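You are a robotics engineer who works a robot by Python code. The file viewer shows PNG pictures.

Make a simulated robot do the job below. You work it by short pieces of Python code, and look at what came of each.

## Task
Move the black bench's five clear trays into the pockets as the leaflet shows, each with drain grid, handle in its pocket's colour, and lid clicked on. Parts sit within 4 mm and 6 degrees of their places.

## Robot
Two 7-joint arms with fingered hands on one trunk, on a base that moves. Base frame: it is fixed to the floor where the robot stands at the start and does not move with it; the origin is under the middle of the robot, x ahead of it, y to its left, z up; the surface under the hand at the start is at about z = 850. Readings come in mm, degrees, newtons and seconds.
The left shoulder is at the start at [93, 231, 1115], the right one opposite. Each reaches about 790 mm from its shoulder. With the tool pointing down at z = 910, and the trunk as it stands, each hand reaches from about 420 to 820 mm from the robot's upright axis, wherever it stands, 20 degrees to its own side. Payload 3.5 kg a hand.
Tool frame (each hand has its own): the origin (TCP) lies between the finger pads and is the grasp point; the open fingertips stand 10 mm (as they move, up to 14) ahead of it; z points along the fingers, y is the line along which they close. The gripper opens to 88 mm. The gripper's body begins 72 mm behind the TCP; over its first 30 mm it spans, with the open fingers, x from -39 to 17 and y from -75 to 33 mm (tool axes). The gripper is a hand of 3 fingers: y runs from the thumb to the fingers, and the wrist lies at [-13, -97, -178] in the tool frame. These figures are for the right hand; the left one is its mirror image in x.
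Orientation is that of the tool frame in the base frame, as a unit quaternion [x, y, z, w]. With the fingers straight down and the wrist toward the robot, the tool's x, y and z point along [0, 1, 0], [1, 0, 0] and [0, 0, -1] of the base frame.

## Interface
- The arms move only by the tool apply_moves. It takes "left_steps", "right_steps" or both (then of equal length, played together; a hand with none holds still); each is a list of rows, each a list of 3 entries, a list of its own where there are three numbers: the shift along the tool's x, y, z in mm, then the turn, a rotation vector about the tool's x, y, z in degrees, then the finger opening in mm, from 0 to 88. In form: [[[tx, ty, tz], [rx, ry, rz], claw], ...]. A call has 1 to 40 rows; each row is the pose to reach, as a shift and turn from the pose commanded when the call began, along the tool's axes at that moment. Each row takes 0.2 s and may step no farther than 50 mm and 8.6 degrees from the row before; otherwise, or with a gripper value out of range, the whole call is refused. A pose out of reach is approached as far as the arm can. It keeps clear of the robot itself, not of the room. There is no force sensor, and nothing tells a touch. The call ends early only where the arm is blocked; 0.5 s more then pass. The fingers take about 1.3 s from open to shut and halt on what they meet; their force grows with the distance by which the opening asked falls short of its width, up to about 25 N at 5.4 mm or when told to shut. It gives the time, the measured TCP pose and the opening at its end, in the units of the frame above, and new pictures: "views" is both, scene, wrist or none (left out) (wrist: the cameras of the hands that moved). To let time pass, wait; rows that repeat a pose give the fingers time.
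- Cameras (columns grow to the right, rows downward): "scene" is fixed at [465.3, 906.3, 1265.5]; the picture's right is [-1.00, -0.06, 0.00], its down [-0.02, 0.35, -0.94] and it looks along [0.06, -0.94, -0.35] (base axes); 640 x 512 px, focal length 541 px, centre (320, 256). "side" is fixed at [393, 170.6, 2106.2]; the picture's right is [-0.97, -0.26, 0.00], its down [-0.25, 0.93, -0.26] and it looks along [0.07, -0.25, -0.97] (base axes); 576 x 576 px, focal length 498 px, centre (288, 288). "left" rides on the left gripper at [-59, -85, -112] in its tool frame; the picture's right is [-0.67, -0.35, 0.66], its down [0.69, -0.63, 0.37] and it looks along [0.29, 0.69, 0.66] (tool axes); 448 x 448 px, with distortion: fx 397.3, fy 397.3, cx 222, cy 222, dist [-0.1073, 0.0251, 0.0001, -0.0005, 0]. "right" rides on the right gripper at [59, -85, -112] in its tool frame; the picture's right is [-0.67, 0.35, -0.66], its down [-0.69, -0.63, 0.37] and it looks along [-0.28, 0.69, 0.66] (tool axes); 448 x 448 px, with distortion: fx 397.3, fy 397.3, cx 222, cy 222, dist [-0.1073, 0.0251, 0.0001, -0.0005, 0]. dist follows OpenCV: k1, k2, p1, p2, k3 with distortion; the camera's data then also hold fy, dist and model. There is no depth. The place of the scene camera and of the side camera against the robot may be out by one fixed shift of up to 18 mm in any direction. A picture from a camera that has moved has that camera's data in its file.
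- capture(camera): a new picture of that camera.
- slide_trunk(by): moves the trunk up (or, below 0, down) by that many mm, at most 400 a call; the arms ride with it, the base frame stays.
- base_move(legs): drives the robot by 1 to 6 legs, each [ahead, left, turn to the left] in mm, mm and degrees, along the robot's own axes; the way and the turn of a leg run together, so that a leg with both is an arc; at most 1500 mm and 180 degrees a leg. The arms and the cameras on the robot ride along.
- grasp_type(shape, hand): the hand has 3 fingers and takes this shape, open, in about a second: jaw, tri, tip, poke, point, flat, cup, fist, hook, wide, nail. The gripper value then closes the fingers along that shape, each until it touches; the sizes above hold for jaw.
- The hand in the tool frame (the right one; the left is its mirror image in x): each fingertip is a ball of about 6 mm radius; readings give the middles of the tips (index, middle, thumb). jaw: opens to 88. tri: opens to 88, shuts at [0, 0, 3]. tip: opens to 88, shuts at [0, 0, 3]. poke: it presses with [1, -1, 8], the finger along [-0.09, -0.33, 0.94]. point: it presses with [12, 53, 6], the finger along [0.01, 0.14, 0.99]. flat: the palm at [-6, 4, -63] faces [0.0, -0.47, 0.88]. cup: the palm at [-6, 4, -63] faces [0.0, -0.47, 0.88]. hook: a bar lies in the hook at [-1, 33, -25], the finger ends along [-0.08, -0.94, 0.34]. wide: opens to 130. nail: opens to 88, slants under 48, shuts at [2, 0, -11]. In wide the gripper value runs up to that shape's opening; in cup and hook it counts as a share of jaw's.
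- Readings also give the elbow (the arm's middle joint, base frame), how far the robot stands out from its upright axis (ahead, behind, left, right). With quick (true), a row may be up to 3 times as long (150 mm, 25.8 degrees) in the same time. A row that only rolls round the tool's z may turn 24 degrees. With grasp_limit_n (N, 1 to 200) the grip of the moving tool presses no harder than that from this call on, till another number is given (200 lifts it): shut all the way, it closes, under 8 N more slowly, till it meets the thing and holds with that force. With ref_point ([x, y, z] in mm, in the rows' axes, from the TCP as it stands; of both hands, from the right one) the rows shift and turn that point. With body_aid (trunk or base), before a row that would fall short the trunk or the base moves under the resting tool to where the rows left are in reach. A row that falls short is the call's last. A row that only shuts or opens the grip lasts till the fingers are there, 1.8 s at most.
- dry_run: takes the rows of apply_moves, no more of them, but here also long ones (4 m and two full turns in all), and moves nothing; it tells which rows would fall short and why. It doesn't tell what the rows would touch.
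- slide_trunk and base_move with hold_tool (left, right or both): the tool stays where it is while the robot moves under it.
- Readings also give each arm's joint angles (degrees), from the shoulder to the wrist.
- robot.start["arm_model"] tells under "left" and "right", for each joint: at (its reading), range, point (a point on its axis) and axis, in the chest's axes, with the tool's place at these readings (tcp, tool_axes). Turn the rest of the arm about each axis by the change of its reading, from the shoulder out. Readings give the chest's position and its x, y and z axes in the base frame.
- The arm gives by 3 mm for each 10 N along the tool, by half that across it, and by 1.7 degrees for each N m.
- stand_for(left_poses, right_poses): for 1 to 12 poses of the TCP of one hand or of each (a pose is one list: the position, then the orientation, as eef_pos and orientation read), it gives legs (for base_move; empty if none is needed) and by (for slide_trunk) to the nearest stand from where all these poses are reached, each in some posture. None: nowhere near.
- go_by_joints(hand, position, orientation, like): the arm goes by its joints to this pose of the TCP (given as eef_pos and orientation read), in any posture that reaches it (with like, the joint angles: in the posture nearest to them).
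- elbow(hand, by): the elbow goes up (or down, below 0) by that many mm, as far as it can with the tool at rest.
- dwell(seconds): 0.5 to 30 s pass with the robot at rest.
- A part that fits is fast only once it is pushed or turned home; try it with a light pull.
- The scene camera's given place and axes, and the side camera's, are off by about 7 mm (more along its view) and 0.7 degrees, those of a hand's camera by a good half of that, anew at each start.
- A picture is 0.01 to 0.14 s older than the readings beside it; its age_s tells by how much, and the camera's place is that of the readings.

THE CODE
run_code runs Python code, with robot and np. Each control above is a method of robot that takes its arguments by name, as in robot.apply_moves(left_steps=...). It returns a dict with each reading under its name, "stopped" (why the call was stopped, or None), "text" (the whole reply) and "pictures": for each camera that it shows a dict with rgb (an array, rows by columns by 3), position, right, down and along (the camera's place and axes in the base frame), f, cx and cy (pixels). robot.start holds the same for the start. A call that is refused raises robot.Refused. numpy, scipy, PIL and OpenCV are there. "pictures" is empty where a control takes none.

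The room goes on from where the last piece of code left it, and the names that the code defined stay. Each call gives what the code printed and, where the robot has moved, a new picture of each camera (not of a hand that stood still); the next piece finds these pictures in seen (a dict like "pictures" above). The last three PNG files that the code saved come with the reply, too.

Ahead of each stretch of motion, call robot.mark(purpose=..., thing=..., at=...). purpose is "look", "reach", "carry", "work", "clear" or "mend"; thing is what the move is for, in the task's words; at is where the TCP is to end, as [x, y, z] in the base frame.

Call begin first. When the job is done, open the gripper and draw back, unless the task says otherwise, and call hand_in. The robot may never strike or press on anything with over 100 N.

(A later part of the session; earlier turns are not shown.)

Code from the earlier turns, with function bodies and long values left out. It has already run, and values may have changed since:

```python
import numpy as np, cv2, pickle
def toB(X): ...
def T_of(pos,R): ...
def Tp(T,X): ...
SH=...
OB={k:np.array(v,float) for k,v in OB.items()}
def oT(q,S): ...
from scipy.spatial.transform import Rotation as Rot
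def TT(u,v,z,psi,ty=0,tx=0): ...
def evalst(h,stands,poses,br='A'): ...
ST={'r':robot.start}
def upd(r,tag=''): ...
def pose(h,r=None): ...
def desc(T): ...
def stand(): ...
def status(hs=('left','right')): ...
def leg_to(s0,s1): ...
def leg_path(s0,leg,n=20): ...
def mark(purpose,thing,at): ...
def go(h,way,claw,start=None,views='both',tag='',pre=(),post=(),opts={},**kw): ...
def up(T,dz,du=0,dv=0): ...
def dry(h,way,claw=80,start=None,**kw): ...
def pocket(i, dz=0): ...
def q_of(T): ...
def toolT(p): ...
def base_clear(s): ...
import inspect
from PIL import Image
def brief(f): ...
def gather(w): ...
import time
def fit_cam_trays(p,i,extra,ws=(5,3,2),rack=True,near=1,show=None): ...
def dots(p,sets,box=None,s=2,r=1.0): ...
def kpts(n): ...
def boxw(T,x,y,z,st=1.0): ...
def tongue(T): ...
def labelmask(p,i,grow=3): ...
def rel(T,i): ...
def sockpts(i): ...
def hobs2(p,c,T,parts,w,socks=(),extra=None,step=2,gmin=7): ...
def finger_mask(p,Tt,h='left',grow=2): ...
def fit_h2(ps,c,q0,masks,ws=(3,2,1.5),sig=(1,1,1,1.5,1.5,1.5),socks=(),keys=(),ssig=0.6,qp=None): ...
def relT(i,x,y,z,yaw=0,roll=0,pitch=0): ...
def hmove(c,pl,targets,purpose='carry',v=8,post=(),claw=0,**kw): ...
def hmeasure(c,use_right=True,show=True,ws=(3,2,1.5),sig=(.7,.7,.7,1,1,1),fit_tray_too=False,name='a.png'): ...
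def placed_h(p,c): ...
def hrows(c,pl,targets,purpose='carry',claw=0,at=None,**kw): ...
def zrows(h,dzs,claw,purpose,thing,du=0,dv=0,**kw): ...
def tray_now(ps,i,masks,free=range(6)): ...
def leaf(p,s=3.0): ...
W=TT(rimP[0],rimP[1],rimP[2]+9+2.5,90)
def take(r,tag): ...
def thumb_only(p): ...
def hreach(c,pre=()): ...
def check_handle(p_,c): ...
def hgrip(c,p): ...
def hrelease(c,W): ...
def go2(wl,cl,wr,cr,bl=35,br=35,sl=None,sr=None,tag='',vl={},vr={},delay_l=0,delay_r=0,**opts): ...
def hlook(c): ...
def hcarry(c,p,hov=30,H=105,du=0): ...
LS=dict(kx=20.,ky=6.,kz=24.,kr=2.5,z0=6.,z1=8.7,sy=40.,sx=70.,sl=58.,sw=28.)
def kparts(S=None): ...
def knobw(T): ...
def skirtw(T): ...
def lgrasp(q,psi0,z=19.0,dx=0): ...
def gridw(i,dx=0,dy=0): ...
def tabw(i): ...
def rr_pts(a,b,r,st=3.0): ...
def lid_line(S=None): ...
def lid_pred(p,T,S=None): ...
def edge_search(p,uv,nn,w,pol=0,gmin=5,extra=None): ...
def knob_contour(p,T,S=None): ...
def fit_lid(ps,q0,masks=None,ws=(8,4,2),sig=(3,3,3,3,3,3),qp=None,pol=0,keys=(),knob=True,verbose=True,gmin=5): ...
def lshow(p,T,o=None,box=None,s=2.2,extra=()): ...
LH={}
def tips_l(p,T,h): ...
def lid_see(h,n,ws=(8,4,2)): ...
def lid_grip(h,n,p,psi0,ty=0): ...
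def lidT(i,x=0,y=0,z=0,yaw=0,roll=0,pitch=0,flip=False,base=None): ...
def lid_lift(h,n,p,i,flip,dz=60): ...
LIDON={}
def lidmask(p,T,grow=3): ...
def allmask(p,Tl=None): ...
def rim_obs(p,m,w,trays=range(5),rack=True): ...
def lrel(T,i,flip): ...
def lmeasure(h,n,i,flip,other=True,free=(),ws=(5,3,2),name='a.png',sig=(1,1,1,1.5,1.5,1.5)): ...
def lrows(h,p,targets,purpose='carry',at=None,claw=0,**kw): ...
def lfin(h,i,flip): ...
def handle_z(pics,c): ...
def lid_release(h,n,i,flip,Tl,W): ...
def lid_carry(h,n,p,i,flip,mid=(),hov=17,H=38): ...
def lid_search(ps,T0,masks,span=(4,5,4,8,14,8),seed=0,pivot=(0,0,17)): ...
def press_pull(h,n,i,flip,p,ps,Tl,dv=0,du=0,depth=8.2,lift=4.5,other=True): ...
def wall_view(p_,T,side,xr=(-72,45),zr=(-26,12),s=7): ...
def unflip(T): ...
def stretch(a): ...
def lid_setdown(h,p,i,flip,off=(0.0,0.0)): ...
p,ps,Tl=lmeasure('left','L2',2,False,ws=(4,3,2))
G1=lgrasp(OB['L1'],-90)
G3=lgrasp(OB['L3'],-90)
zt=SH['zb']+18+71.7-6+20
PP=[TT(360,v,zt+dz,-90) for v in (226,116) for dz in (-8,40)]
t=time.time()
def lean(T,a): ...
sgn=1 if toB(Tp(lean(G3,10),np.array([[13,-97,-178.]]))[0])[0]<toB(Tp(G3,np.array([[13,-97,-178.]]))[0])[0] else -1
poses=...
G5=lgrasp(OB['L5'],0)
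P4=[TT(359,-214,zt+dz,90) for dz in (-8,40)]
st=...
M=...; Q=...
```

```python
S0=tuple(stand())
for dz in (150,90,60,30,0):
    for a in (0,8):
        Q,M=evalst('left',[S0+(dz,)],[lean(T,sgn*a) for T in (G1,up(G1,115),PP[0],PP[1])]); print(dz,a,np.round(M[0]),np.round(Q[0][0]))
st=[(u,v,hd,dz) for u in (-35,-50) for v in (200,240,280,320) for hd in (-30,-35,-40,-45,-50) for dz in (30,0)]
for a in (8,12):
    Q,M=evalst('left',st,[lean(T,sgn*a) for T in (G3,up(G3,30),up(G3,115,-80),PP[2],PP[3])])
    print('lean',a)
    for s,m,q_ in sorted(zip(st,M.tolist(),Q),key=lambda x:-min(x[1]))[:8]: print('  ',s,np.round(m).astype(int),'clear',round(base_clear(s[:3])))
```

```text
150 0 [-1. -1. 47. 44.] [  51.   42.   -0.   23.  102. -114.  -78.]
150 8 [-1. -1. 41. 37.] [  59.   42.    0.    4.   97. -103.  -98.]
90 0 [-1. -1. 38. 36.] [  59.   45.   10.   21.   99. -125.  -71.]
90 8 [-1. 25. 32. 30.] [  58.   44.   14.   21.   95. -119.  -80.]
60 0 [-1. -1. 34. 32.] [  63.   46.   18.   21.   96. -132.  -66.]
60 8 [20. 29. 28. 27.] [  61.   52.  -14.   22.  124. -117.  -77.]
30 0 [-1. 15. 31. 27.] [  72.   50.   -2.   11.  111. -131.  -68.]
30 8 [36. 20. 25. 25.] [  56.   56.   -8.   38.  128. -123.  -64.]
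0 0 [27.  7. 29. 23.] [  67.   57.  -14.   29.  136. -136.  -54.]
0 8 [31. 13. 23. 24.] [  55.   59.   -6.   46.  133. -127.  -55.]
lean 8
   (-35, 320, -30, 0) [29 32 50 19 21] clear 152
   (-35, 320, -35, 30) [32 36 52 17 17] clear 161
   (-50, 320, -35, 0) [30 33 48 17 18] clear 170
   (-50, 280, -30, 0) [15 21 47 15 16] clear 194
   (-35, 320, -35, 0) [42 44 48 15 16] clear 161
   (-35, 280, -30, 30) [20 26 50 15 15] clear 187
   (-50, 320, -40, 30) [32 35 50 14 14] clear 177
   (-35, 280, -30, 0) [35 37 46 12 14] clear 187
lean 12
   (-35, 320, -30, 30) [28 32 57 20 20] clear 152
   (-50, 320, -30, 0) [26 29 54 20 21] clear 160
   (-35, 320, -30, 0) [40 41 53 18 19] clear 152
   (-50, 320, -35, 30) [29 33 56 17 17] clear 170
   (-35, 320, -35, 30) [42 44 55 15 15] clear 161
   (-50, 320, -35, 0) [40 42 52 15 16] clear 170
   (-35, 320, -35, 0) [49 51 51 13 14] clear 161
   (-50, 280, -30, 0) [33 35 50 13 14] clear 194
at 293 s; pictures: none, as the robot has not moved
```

```python
import inspect
status()
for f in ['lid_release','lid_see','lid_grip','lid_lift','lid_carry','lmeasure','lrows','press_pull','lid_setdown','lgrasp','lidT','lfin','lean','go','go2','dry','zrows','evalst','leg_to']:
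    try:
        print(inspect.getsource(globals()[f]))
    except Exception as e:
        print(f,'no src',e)
```

```text
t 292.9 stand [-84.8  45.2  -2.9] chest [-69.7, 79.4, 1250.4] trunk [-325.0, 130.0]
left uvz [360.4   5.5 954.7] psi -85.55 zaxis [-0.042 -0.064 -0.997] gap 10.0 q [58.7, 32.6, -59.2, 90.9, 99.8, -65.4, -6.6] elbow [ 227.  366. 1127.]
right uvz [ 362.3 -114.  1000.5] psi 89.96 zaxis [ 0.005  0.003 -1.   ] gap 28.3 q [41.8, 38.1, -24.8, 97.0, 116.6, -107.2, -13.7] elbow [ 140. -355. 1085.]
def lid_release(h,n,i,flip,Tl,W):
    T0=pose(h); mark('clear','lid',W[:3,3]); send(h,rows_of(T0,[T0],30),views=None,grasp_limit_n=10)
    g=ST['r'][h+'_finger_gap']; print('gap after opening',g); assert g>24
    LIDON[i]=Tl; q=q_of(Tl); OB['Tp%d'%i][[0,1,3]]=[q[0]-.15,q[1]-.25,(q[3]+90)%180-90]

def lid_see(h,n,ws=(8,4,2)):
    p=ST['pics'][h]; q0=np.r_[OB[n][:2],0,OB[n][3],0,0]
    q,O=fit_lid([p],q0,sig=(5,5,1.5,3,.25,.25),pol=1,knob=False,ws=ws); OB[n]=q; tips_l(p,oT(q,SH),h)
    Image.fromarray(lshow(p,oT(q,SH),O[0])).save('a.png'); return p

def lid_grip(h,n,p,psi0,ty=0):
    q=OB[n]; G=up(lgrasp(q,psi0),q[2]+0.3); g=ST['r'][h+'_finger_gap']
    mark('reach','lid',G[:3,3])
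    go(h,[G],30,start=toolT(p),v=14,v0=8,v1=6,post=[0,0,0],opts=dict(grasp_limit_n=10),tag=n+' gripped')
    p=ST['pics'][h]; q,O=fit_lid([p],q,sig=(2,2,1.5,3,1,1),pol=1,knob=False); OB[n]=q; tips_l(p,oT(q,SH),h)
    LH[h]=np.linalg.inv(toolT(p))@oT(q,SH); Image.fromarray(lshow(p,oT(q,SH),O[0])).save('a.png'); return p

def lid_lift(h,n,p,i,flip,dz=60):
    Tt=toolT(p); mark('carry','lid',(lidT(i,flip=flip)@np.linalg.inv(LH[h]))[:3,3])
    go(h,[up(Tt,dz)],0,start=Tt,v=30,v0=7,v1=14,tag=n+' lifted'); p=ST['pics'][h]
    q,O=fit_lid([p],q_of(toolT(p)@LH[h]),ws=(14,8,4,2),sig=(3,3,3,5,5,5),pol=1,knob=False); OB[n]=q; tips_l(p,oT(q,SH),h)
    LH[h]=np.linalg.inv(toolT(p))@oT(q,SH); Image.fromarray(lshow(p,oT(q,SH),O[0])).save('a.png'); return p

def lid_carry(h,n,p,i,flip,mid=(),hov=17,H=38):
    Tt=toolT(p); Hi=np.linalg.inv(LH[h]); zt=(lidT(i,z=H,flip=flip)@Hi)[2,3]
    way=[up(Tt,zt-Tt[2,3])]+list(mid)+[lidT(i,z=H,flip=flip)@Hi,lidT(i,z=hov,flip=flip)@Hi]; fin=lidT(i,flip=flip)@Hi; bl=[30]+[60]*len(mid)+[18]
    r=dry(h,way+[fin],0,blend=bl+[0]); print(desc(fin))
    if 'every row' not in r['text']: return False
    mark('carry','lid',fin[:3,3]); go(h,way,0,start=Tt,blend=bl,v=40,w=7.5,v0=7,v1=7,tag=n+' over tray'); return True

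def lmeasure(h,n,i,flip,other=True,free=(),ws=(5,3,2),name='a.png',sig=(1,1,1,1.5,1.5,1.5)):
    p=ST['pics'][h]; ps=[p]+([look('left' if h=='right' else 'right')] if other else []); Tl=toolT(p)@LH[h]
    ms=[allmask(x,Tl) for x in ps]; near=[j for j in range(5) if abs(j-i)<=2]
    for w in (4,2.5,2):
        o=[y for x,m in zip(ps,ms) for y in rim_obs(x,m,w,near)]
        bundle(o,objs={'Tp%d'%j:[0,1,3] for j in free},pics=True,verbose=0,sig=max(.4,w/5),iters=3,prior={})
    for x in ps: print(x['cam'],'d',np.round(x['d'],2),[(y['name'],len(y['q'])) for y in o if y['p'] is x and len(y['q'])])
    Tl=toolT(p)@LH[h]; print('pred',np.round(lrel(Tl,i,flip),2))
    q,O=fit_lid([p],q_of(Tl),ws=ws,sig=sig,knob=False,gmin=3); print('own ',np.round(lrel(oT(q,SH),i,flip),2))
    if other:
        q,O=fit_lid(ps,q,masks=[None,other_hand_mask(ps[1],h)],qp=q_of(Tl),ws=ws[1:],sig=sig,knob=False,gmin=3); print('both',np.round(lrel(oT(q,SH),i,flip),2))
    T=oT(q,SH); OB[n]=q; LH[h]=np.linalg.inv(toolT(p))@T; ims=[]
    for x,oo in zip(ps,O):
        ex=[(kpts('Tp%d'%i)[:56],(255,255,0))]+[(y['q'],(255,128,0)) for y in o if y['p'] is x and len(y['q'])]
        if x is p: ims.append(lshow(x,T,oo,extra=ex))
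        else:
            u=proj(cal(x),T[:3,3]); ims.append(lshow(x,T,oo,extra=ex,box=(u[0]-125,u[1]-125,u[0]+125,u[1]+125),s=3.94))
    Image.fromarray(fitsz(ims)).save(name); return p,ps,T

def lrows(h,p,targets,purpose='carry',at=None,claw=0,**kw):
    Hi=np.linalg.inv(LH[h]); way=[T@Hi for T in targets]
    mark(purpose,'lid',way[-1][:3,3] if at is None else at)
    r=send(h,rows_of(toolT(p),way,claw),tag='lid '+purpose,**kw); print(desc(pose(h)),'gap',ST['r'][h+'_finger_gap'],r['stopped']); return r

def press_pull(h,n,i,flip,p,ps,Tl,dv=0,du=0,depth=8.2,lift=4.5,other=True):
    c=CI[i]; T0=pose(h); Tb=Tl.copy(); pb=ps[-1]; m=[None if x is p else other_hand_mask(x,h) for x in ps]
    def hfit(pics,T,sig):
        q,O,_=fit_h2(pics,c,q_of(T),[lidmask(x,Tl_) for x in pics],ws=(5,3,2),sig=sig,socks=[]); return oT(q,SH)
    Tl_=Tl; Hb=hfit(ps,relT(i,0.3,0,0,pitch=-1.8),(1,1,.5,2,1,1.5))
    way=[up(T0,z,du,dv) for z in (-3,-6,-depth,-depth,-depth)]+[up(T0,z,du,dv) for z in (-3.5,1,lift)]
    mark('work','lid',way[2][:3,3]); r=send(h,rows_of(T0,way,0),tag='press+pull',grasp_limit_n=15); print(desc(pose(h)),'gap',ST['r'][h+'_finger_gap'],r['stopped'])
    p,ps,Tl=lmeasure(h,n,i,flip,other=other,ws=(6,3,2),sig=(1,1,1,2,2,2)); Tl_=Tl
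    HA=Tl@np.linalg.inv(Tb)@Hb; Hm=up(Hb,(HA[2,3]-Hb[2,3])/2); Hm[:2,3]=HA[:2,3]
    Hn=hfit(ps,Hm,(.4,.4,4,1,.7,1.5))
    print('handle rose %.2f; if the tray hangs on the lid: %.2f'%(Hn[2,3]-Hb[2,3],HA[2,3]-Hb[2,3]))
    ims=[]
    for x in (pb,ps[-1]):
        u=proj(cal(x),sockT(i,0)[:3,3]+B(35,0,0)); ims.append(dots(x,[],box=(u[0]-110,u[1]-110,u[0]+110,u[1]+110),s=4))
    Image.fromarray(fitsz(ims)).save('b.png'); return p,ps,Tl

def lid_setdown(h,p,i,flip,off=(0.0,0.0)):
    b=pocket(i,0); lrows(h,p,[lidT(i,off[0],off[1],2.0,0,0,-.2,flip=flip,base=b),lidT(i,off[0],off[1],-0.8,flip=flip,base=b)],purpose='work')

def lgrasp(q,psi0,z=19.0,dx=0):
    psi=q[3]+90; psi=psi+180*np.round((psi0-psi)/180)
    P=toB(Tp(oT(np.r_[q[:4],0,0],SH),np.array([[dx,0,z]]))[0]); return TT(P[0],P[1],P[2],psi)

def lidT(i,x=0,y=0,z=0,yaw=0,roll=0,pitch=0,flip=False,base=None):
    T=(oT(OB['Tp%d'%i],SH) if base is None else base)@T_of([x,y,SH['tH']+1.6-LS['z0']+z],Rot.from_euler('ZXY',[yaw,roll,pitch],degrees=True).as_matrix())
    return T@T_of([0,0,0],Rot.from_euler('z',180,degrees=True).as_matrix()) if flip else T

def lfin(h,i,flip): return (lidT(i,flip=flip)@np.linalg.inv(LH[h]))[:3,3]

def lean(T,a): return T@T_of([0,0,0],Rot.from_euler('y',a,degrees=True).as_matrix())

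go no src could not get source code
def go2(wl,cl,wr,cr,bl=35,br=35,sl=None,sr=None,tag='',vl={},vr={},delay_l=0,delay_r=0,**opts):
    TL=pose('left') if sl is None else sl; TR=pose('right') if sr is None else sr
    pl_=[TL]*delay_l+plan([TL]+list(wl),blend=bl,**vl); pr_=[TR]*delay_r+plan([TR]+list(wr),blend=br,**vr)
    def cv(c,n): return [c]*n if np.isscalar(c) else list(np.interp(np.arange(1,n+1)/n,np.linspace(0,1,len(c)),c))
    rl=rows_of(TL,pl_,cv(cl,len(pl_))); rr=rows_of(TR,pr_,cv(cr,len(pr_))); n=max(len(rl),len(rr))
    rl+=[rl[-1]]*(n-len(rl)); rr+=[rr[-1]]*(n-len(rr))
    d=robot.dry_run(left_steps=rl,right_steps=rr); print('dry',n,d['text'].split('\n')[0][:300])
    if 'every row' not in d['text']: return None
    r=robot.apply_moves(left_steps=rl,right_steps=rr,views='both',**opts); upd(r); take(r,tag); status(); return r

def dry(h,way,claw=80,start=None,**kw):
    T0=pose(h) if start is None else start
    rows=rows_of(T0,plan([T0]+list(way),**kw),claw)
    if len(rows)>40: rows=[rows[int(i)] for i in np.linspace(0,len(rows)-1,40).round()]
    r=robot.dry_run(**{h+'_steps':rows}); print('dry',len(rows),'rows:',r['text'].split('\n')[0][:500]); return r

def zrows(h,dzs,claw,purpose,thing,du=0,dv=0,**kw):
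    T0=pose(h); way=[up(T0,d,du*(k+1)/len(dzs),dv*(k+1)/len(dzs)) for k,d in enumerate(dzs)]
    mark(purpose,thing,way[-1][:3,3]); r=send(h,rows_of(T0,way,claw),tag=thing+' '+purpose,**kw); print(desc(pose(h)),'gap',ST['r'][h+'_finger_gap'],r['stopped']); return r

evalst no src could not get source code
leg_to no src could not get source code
at 293 s; pictures: none, as the robot has not moved
```

```python
print({k:np.round(v,1) for k,v in OB.items() if k[0] in 'LT'})
print('W',desc(W)); print(LIDON.keys())
a=robot.capture(camera='side')['pictures']['side']['rgb']; b=robot.capture(camera='scene')['pictures']['scene']['rgb']
Image.fromarray(a).resize((1152,1152),Image.LANCZOS).save('a.png'); Image.fromarray(b).resize((1280,1024),Image.LANCZOS).save('b.png')
```

```text
{'T1': array([751.6, 405.1,   0. , 168.5]), 'T2': array([717.3, 142.8,   0. ,  -0.4]), 'T3': array([527.8,  57.1,   0. ,  87.5]), 'T4': array([ 665.9, -519.7,    0. ,   -3.1]), 'T5': array([ 378.9, -475.6,    0. ,  107.7]), 'L1': array([494.9, 491.8,   0. ,  -0.2]), 'L2': array([360.7,   6. ,  84.2,  -0.4,  -0.3,  -0.3]), 'L3': array([745.7, 270.5,   0. ,   1.7]), 'L4': array([ 359.7, -103.8,   83.7,  180.2,    0.4,    0.1]), 'L5': array([ 826.3, -555.9,    0. ,   89.3]), 'T2h': array([360.2,   7.4,  18.3,  -0.3,   0. ,   0.1]), 'Tp2': array([361.5,   6.9,  18. ,  -0.4,   0. ,   0. ]), 'T1h': array([360.4, 225.1,  18.6,  -0.9,  -0.3,  -0.4]), 'Tp0': array([360.9, 227.2,  18. ,  -0.3,   0. ,   0. ]), 'T3h': array([359.5, 116. ,  17.7,   0.6,  -0. ,   0.1]), 'Tp1': array([358.8, 117.2,  18. ,  -0.3,   0. ,   0. ]), 'T5h': array([ 358.9, -103.6,   17.1,   -0.7,   -0.2,    0.1]), 'Tp3': array([ 359.5, -104.1,   18. ,    0.2,    0. ,    0. ]), 'T4h': array([ 358.4, -214.6,   18.9,   -0.4,    0. ,   -0.2]),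 'Tp4': array([ 357.4, -212.6,   18. ,    0.2,    0. ,    0. ]), 'Tx14': array([717.2, 142.8,   0.1,  -0.4,   0. ,   0.1]), 'Tx64': array([ 665.8, -519.7,    0. ,   -3.1,    0. ,    0. ]), 'Tx66': array([ 666.3, -521.4,    0.6,   -3.4,    0.1,   -0.1]), 'Tx59': array([ 358.8, -103.9,   17.1,   -0.6,   -0.2,    0.1]), 'Tx41': array([359.1, 115.7,  17.7,   0.6,  -0. ,   0.1]), 'Tx23': array([361.2,   7.6,  18.1,  -0.3,   0. ,   0. ]), 'Tx35': array([526.2,  57.2,  -0.9,  87.9,  -0.1,  -0. ]), 'Tx113': array([359.6, 225. ,  21.5,  -1.3,   1.5,  -0.7]), 'Tx13': array([717.2, 142.8,   0.1,  -0.4,   0. ,   0.1]), 'Lx': array([494.9, 492.2,   0. ,   1.6,   0. ,   0. ])}
W uvz [433.8  15.2 950.4] psi 90.00 zaxis [ 0.  0. -1.]
dict_keys([3])
at 293 s; pictures: a.png, b.png
```

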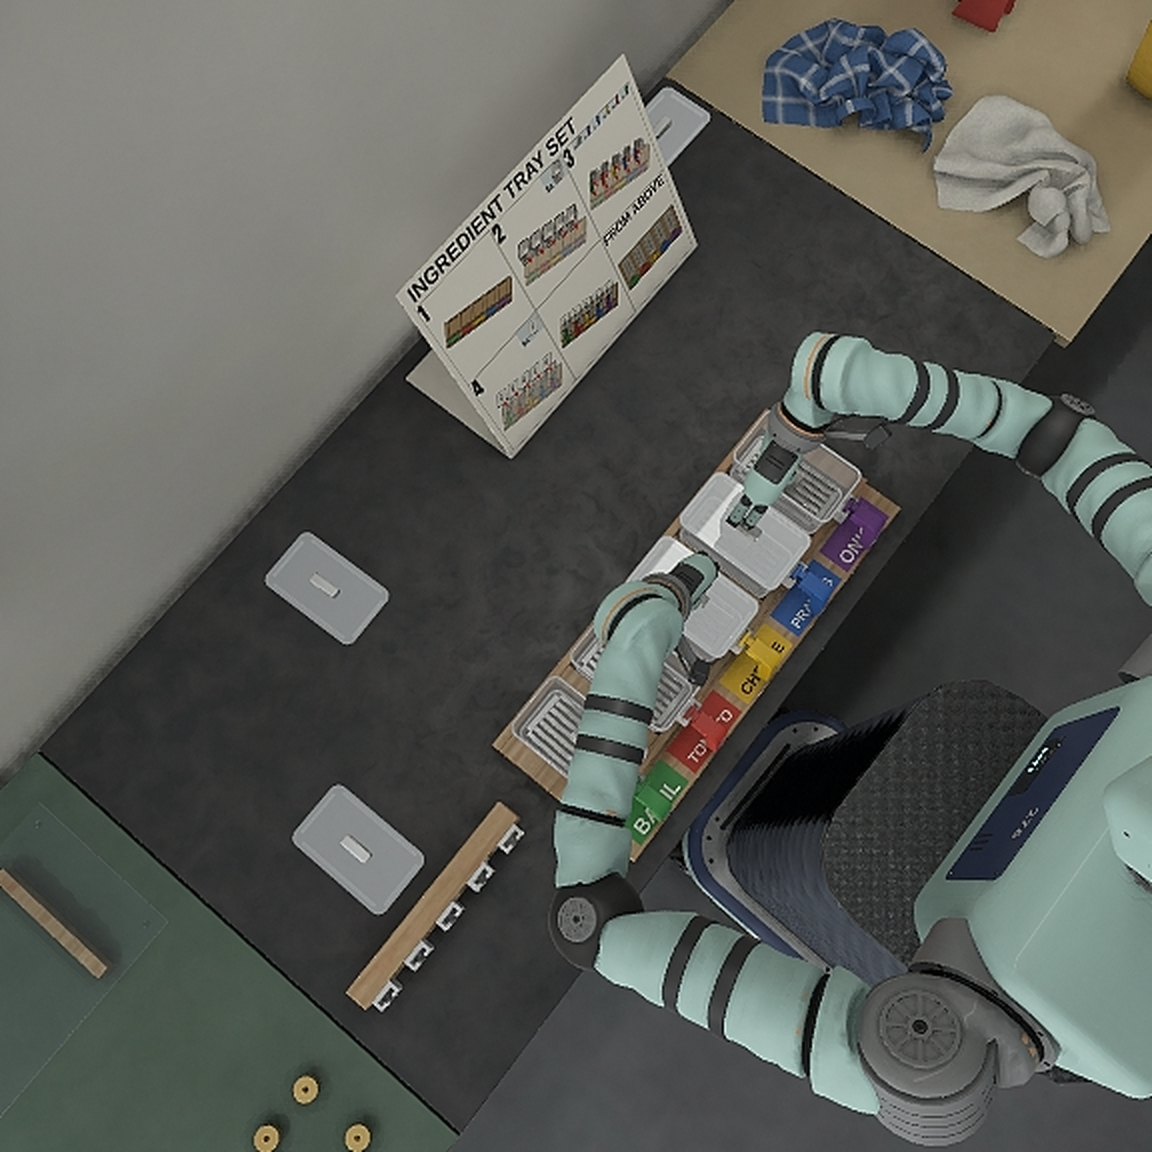

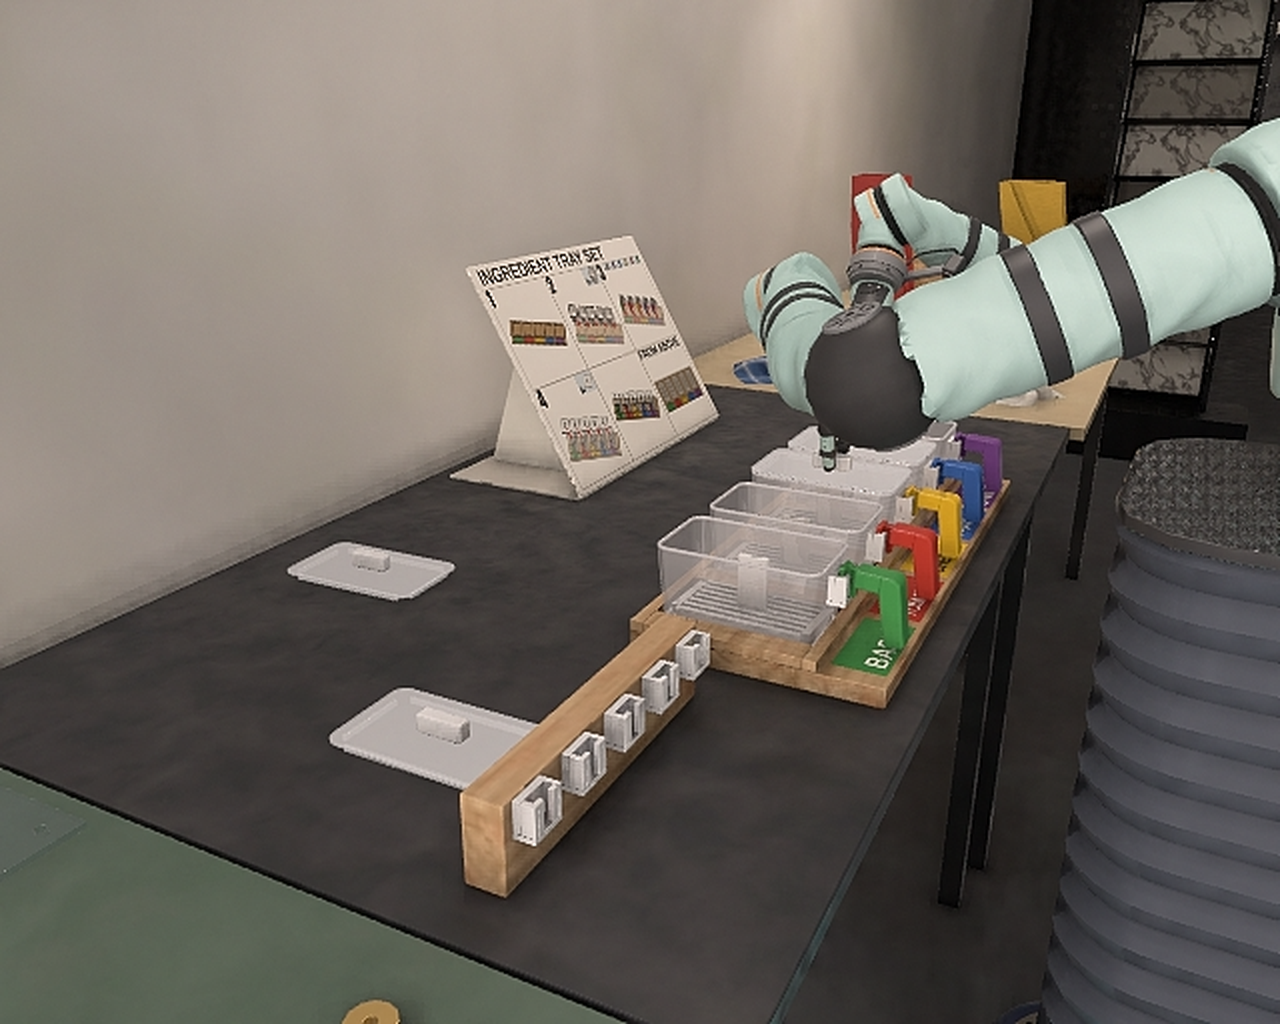

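```python
print(LS)
p=ST['pics']['left']; tips_l(p,Tl,'left')
def lposes(n,i,psi0,a,flip=False):
    G=lean(lgrasp(np.r_[OB[n][:2],0,OB[n][3]],psi0),a); Hh=np.linalg.inv(G)@oT(np.r_[OB[n][:2],0,OB[n][3],0,0],SH)
    F=lidT(i,flip=flip)@np.linalg.inv(Hh)
    return [up(G,25),G,up(G,125),up(F,38),up(F,-8)]
for a in (8,-8): print(a,desc(lposes('L1',0,-90,a)[1]))
```

```text
{'kx': 20.0, 'ky': 6.0, 'kz': 24.7, 'kr': 2.5, 'z0': 6.0, 'z1': 8.7, 'sy': 40.0, 'sx': 70.0, 'sl': 60, 'sw': 30, 'la': 74.85, 'lb': 44.85, 'lr': 12.5, 'er': 1.35, 'zc': 7.35}
TCP in lid [-0.4 -0.3 20.3] tips [[-5.6, -10.4, 17.7], [8.8, -11.0, 18.0], [-1.4, 10.6, 18.2]] gap 10.0
8 uvz [494.9 491.8 868.3] psi -90.23 zaxis [ 0.139 -0.001 -0.99 ]
-8 uvz [494.9 491.8 868.3] psi -90.23 zaxis [-0.139  0.001 -0.99 ]
at 293 s; pictures: none, as the robot has not moved
```

```python
t0=time.time() if 'time' in globals() else None
import time
S_=[(-84.8,45.2,-2.9,30),(-35,380,-36,30),(-35,320,-33,30),(-35,350,-33,30),(-35,350,-28,0),(-35,350,-28,30),(-35,300,-25,0),(-35,300,-25,30)]
for n,i in (('L1',0),('L3',1)):
    for a in (0,6,12):
        Q,M=evalst('left',S_,lposes(n,i,-90,a)); print(n,a); 
        for s,m in zip(S_,M): print('   ',s,np.round(m,0),round(base_clear(s[:3]),0) if np.isscalar(base_clear(s[:3])) else base_clear(s[:3]))
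```

```text
L1 0
    (-84.8, 45.2, -2.9, 30) [ 9. -1. 14. 27. 31.] 361.0
    (-35, 380, -36, 30) [28. 29. 26. 12. 11.] 114.0
    (-35, 320, -33, 30) [33. 34. 21.  6.  6.] 158.0
    (-35, 350, -33, 30) [31. 32. 24. 10. 10.] 133.0
    (-35, 350, -28, 0) [31. 31. 20. 13. 12.] 121.0
    (-35, 350, -28, 30) [34. 35. 25. 15. 14.] 121.0
    (-35, 300, -25, 0) [30. 33. 15. 10.  9.] 158.0
    (-35, 300, -25, 30) [34. 37. 21. 11. 11.] 158.0
L1 6
    (-84.8, 45.2, -2.9, 30) [34. 31. 18. 27. 27.] 361.0
    (-35, 380, -36, 30) [24. 25. 24.  9.  8.] 114.0
    (-35, 320, -33, 30) [29. 30. 26.  3.  3.] 158.0
    (-35, 350, -33, 30) [27. 28. 27.  7.  7.] 133.0
    (-35, 350, -28, 0) [27. 27. 25. 10.  9.] 121.0
    (-35, 350, -28, 30) [29. 30. 29. 11. 11.] 121.0
    (-35, 300, -25, 0) [31. 32. 21.  7.  5.] 158.0
    (-35, 300, -25, 30) [34. 35. 26.  8.  7.] 158.0
L1 12
    (-84.8, 45.2, -2.9, 30) [35. 39. 21. 23. 23.] 361.0
    (-35, 380, -36, 30) [20. 21. 20.  6.  6.] 114.0
    (-35, 320, -33, 30) [25. 26. 24. -1. -1.] 158.0
    (-35, 350, -33, 30) [23. 24. 22.  4.  4.] 133.0
    (-35, 350, -28, 0) [22. 23. 24.  7.  6.] 121.0
    (-35, 350, -28, 30) [25. 26. 25.  8.  8.] 121.0
    (-35, 300, -25, 0) [27. 28. 26.  3.  2.] 158.0
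    (-35, 300, -25, 30) [29. 31. 29.  4.  4.] 158.0
L3 0
    (-84.8, 45.2, -2.9, 30) [-1. -1. -1. 31. 31.] 361.0
    (-35, 380, -36, 30) [-1. -1. -1. 30. 30.] 114.0
    (-35, 320, -33, 30) [-1. -1. -1. 22. 22.] 158.0
    (-35, 350, -33, 30) [-1. -1. -1. 28. 28.] 133.0
    (-35, 350, -28, 0) [-1. -1. -1. 32. 30.] 121.0
    (-35, 350, -28, 30) [-1. -1. -1. 33. 33.] 121.0
    (-35, 300, -25, 0) [-1. -1. -1. 25. 24.] 158.0
    (-35, 300, -25, 30) [-1. -1. -1. 27. 26.] 158.0
L3 6
    (-84.8, 45.2, -2.9, 30) [-1. -1. -1. 26. 26.] 361.0
    (-35, 380, -36, 30) [11. -1. 19. 28. 28.] 114.0
    (-35, 320, -33, 30) [21. 12. 25. 19. 19.] 158.0
    (-35, 350, -33, 30) [ 9. -1. 11. 25. 25.] 133.0
    (-35, 350, -28, 0) [-1. -1. -1. 29. 28.] 121.0
    (-35, 350, -28, 30) [-1. -1. -1. 30. 30.] 121.0
    (-35, 300, -25, 0) [-1. -1. -1. 22. 21.] 158.0
    (-35, 300, -25, 30) [-1. -1. -1. 24. 24.] 158.0
L3 12
    (-84.8, 45.2, -2.9, 30) [-1. -1. -1. 22. 22.] 361.0
    (-35, 380, -36, 30) [37. 34. 39. 26. 26.] 114.0
    (-35, 320, -33, 30) [40. 37. 42. 17. 17.] 158.0
    (-35, 350, -33, 30) [35. 32. 37. 23. 22.] 133.0
    (-35, 350, -28, 0) [30. 28. 27. 26. 25.] 121.0
    (-35, 350, -28, 30) [ 9. -1. 13. 28. 28.] 121.0
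    (-35, 300, -25, 0) [30. 28. 27. 20. 19.] 158.0
    (-35, 300, -25, 30) [ 9. -1. 14. 21. 21.] 158.0
at 293 s; pictures: none, as the robot has not moved
```

```python
print([k for k in robot.start.keys()]); print({k:np.round(robot.start[k],3).tolist() for k in robot.start if 'chest' in k and not isinstance(robot.start[k],dict)}, {k:robot.start[k] for k in robot.start if 'chest' in k and isinstance(robot.start[k],dict)})
print({k:ST['r'][k] for k in ST['r'] if 'chest' in k})
T0=pose('left'); G1=lean(lgrasp(np.r_[OB['L1'][:2],0,OB['L1'][3]],-90),8)
way=[up(T0,55),up(G1,150)]
r=dry('left',way,30,blend=[30])
```

```text
['stopped', 'text', 'clock', 'left_eef_pos', 'left_orientation', 'left_finger_gap', 'left_shape', 'left_fingertips', 'left_joint angles', 'left_elbow', 'right_eef_pos', 'right_orientation', 'right_finger_gap', 'right_shape', 'right_fingertips', 'right_joint angles', 'right_elbow', 'trunk travel left (down, up)', 'robot x, y, heading', 'stands out', 'chest position', 'chest axes', 'pictures', 'arm_model']
{'chest position': [35.6, -0.3, 1095.5], 'chest axes': [[0.978, 0.0, -0.208], [0.0, 1.0, 0.0], [0.208, -0.0, 0.978]]} {}
{'chest position': [-69.7, 79.4, 1250.4], 'chest axes': [[0.8978, -0.4377, -0.0491], [0.4383, 0.8988, 0.0005], [0.0439, -0.022, 0.9988]]}
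dry 15 rows: left hand would fall short: row 15 (row 15: the arm is stretched; short by 16.0 mm and 0.0 degrees; the last pose is in reach with the trunk moved by -50.0 mm; with body_aid the robot looks for a place from which the rows are in reach)
at 293 s; pictures: scene, side
```

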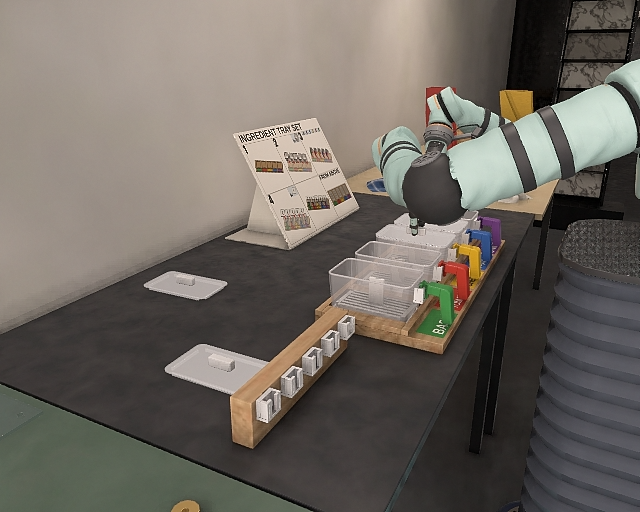

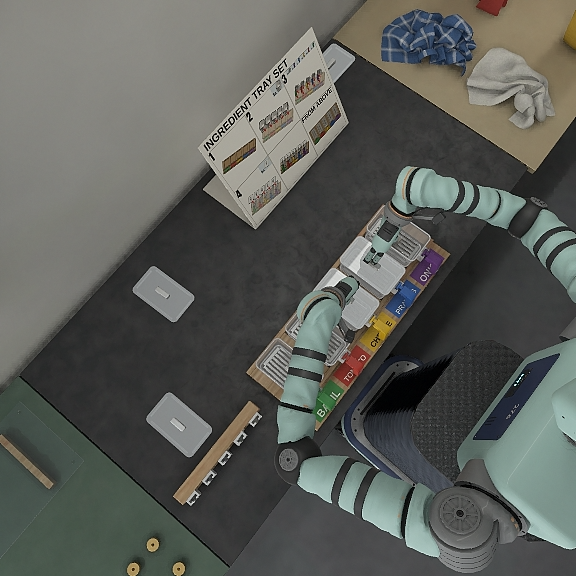

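```python
T0=pose('left'); Wm=lean(TT(450,390,1005,-90),8)
r=dry('left',[up(T0,52),Wm],30,blend=[30])
if 'every row' in r['text']:
    lid_release('left','L2',2,False,Tl,up(T0,52))
    mark('reach','lid',G1[:3,3])
    go('left',[up(pose('left'),52),Wm],30,blend=[30],v=44,v0=10,v1=14,views=None)
    r=robot.slide_trunk(by=-120,hold_tool='both'); upd(r); print(r['stopped']); status()
    r=dry('left',[up(G1,70),up(G1,25),G1],30,blend=[30,0])
```

```text
dry 13 rows: every row is in reach
gap after opening 34.0
13 rows; end uvz [ 450.   390.8 1004.4] psi -90.23 zaxis [ 0.135 -0.001 -0.991] gap 31.6 | err [-0.   0.8 -0.6] 0.34 deg q [ 48.  65. -38.  69. 139. -93. -58.]
None
t 300.0 stand [-84.8  45.2  -2.9] chest [-38.4, 65.1, 1127.7] trunk [-205.0, 250.0]
left uvz [ 450.1  392.1 1005.6] psi -90.09 zaxis [ 0.137 -0.    -0.991] gap 31.6 q [58.8, 80.6, -34.0, 81.9, 151.5, -101.0, -43.2] elbow [ 158.  538. 1127.]
right uvz [ 360.9 -113.4 1002.2] psi 89.96 zaxis [ 0.005  0.003 -1.   ] gap 28.3 q [59.0, 50.7, -22.3, 108.8, 133.9, -111.3, 5.0] elbow [ 199. -387. 1034.]
dry 7 rows: every row is in reach
at 300 s; pictures: scene, left, side
```

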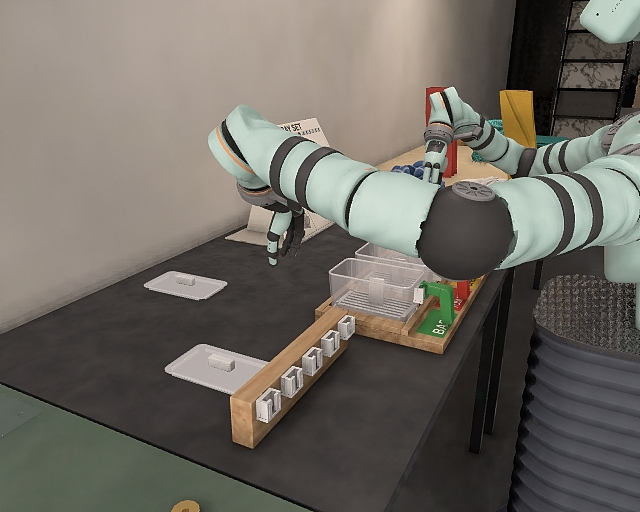

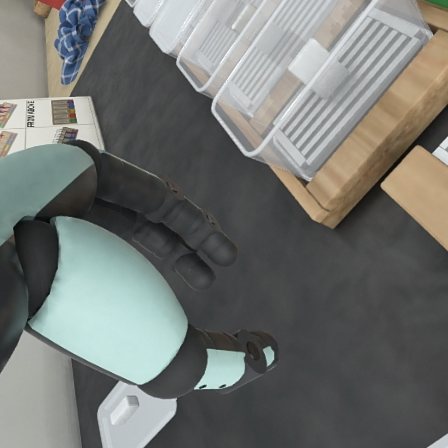

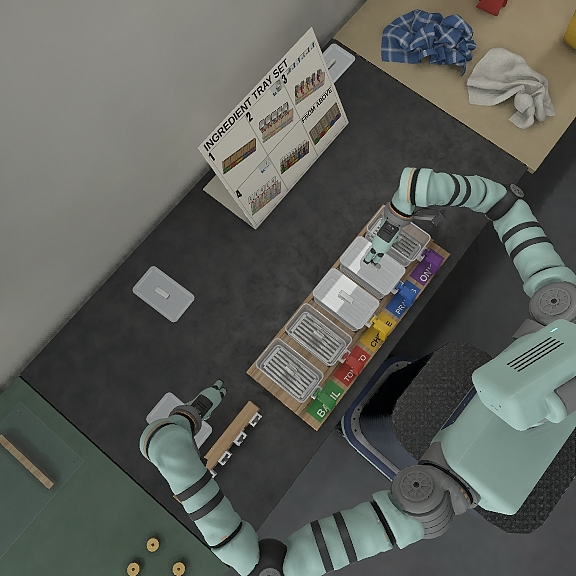

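```python
mark('reach','lid',G1[:3,3])
go('left',[up(G1,70),up(G1,25)],30,blend=[35],v=40,v0=14,v1=8,tag='L1 hover')
p=lid_see('left','L1'); print(np.round(OB['L1'],2)); status()
```

```text
7 rows; end uvz [495.3 489.7 893.3] psi -90.12 zaxis [ 0.141 -0.001 -0.99 ] gap 31.6 | err [ 0.4 -2.1  0. ] 0.16 deg q [  60.   65.  -35.   43.  147. -112.  -68.]
lid [495.75 492.02  -0.45  -0.2   -0.05  -0.  ] sd [0.07 0.1  0.18 0.14 0.16 0.15] n [(88, 0)] med 0.08 {}
TCP in lid [-1.  -2.5 44.2] tips [[-4.9, -24.1, 40.5], [9.3, -23.4, 42.7], [-0.6, 19.4, 42.4]] gap 31.6
[495.75 492.02  -0.45  -0.2   -0.05  -0.  ]
t 302.4 stand [-84.8  45.2  -2.9] chest [-37.9, 64.9, 1127.7] trunk [-205.0, 250.0]
left uvz [495.3 489.7 893.3] psi -90.12 zaxis [ 0.141 -0.001 -0.99 ] gap 31.6 q [59.8, 65.4, -34.6, 42.9, 146.8, -111.7, -67.6] elbow [ 205.  499. 1080.]
right uvz [ 362.4 -112.6 1002.1] psi 89.85 zaxis [ 0.004  0.003 -1.   ] gap 28.3 q [59.0, 50.6, -22.4, 108.8, 133.8, -111.2, 4.9] elbow [ 197. -386. 1033.]
at 302 s; pictures: scene, left, side, a.png
```

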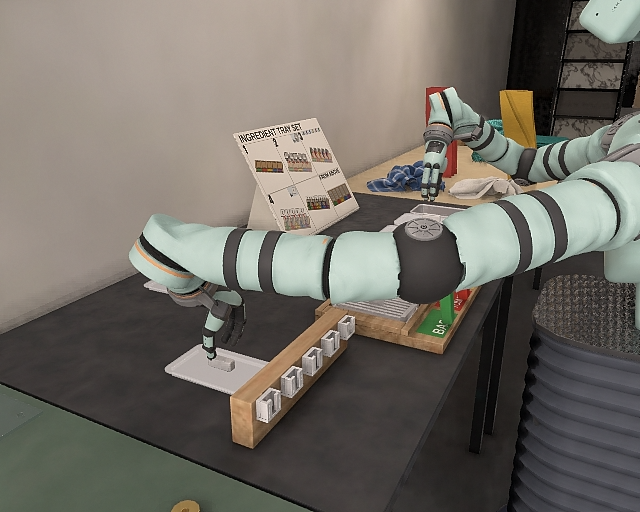

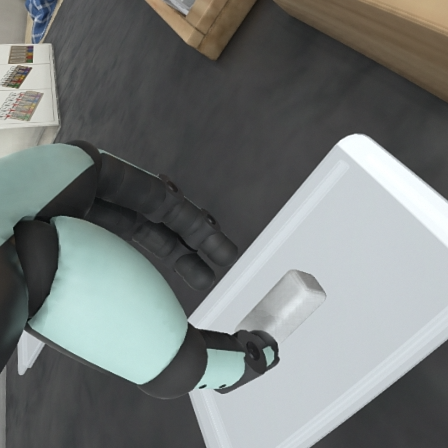

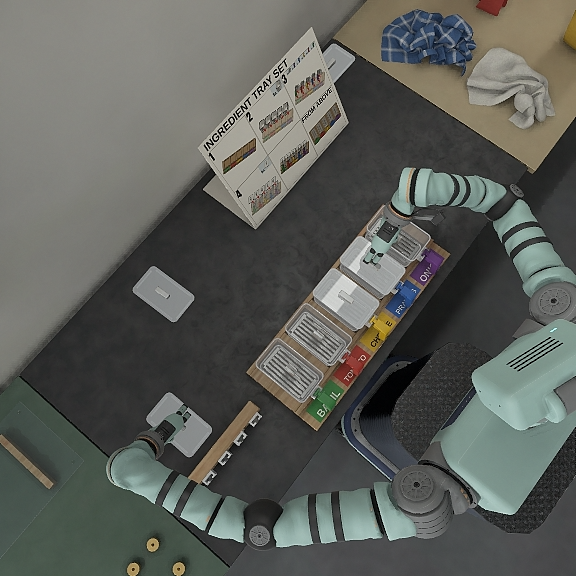

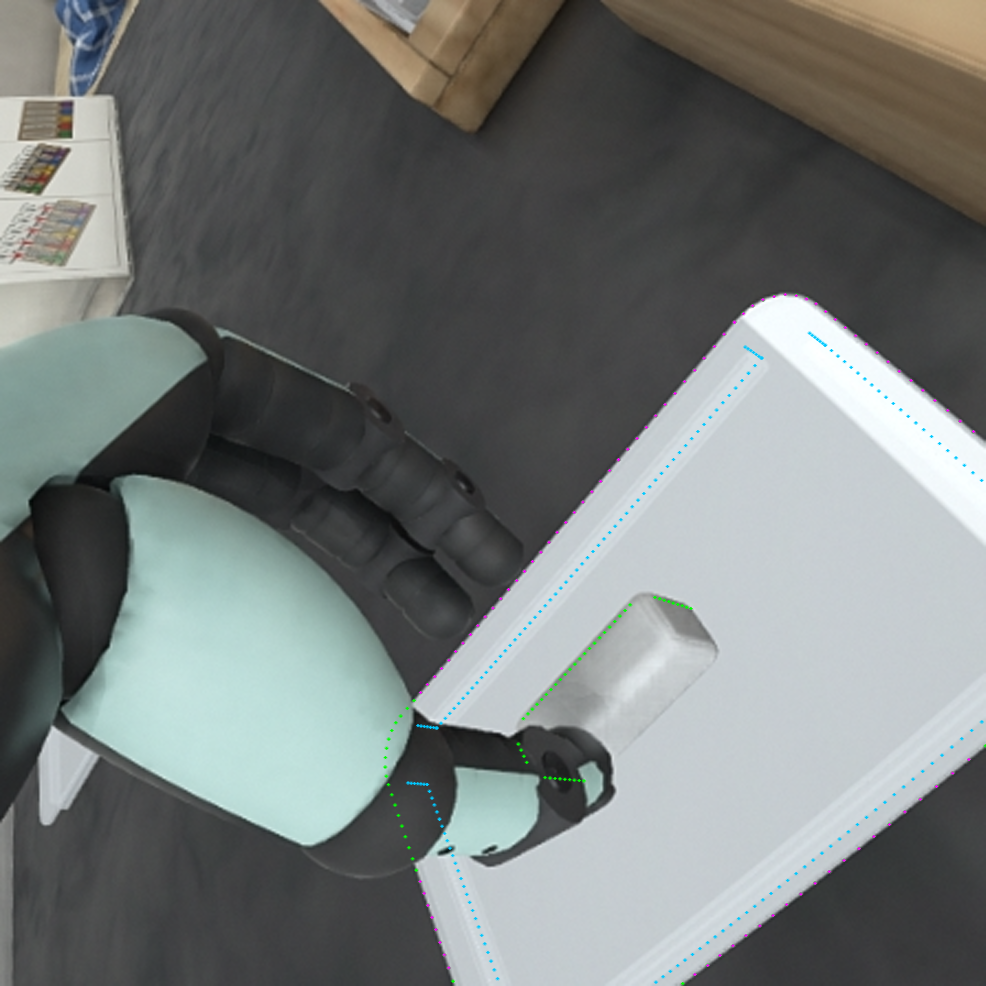

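```python
def lid_grip(h,n,p,psi0,a=0,z=19.0):
    q=OB[n]; G=lean(up(lgrasp(q,psi0,z=z),q[2]+0.3),a)
    r=dry(h,[G],30,start=toolT(p),v=14,v0=8,v1=6)
    if 'every row' not in r['text']: return p
    mark('reach','lid',G[:3,3])
    go(h,[G],30,start=toolT(p),v=14,v0=8,v1=6,post=[0,0,0,0],opts=dict(grasp_limit_n=10),tag=n+' gripped')
    p=ST['pics'][h]; q,O=fit_lid([p],q,sig=(2,2,1.5,3,1,1),pol=1,knob=False); OB[n]=q; tips_l(p,oT(q,SH),h)
    LH[h]=np.linalg.inv(toolT(p))@oT(q,SH); Image.fromarray(lshow(p,oT(q,SH),O[0])).save('a.png'); return p
p=lid_grip('left','L1',p,-90,a=8,z=20.0)
```

```text
dry 3 rows: every row is in reach
7 rows; end uvz [494.6 490.8 870.7] psi -90.13 zaxis [ 0.14  -0.006 -0.99 ] gap 8.9 | err [-1.1 -1.2  2. ] 0.32 deg q [  60.   63.  -34.   38.  145. -111.  -71.]
lid [494.81 493.77  -0.43  -0.2   -0.12   0.06] sd [0.06 0.21 0.27 0.16 0.32 0.22] n [(73, 0)] med 0.05 {}
TCP in lid [ 0.3 -3.3 21.3] tips [[-4.3, -10.6, 16.4], [10.4, -10.4, 20.3], [0.5, 11.4, 19.0]] gap 8.9
at 305 s; pictures: scene, left, side, a.png
```

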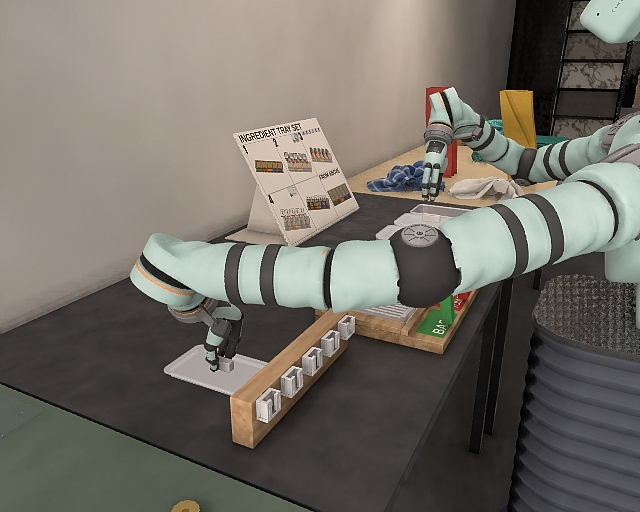

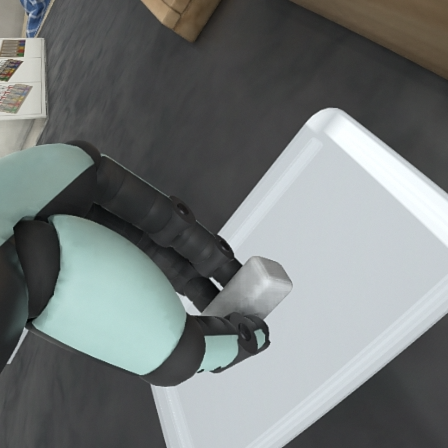

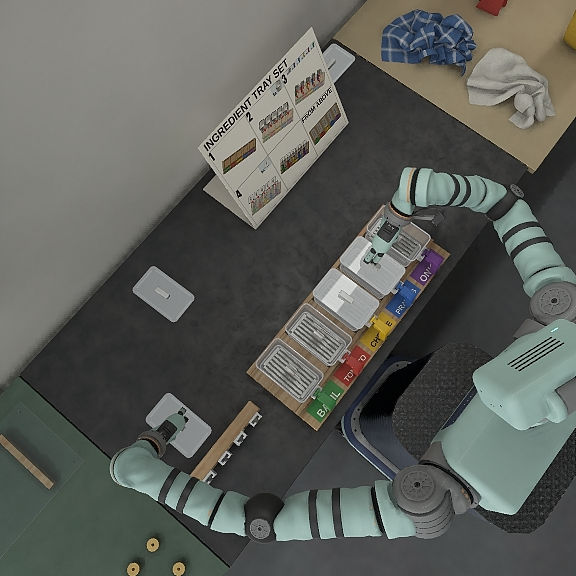

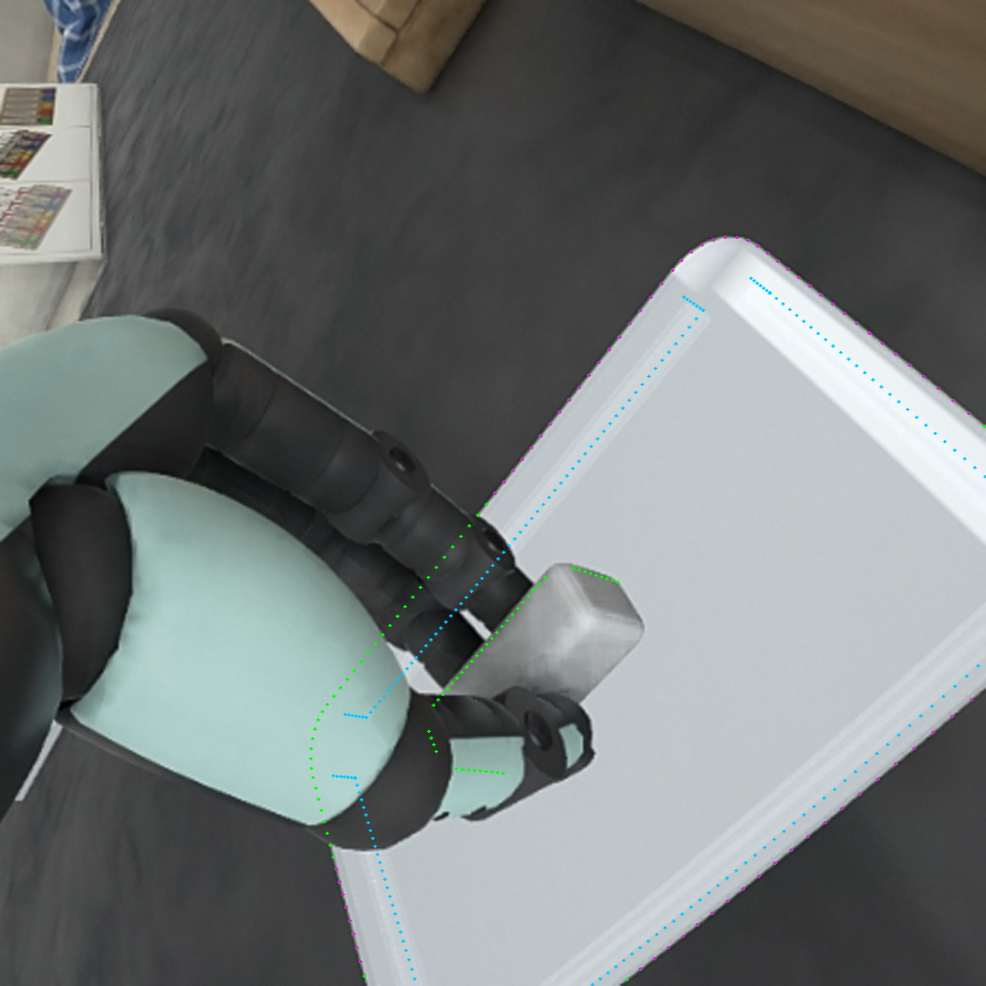

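```python
LH0=LH['left'].copy()
p=lid_lift('left','L1',p,0,False,dz=85)
print(np.round(OB['L1'],2))
```

```text
4 rows; end uvz [496.3 493.3 954. ] psi -90.23 zaxis [ 0.139 -0.002 -0.99 ] gap 7.5 | err [ 1.3  2.8 -1.2] 0.29 deg q [  66.   68.  -34.   43.  151. -120.  -60.]
lid [495.05 497.52  82.6    0.09   1.98   1.88] sd [0.06 0.22 0.29 0.16 0.31 0.22] n [(75, 0)] med 0.07 {}
TCP in lid [ 0.4 -3.5 21.8] tips [[-5.1, -9.8, 17.3], [10.4, -10.5, 20.0], [0.8, 11.1, 18.9]] gap 7.5
[495.05 497.52  82.6    0.09   1.98   1.88]
at 307 s; pictures: scene, left, side, a.png
```

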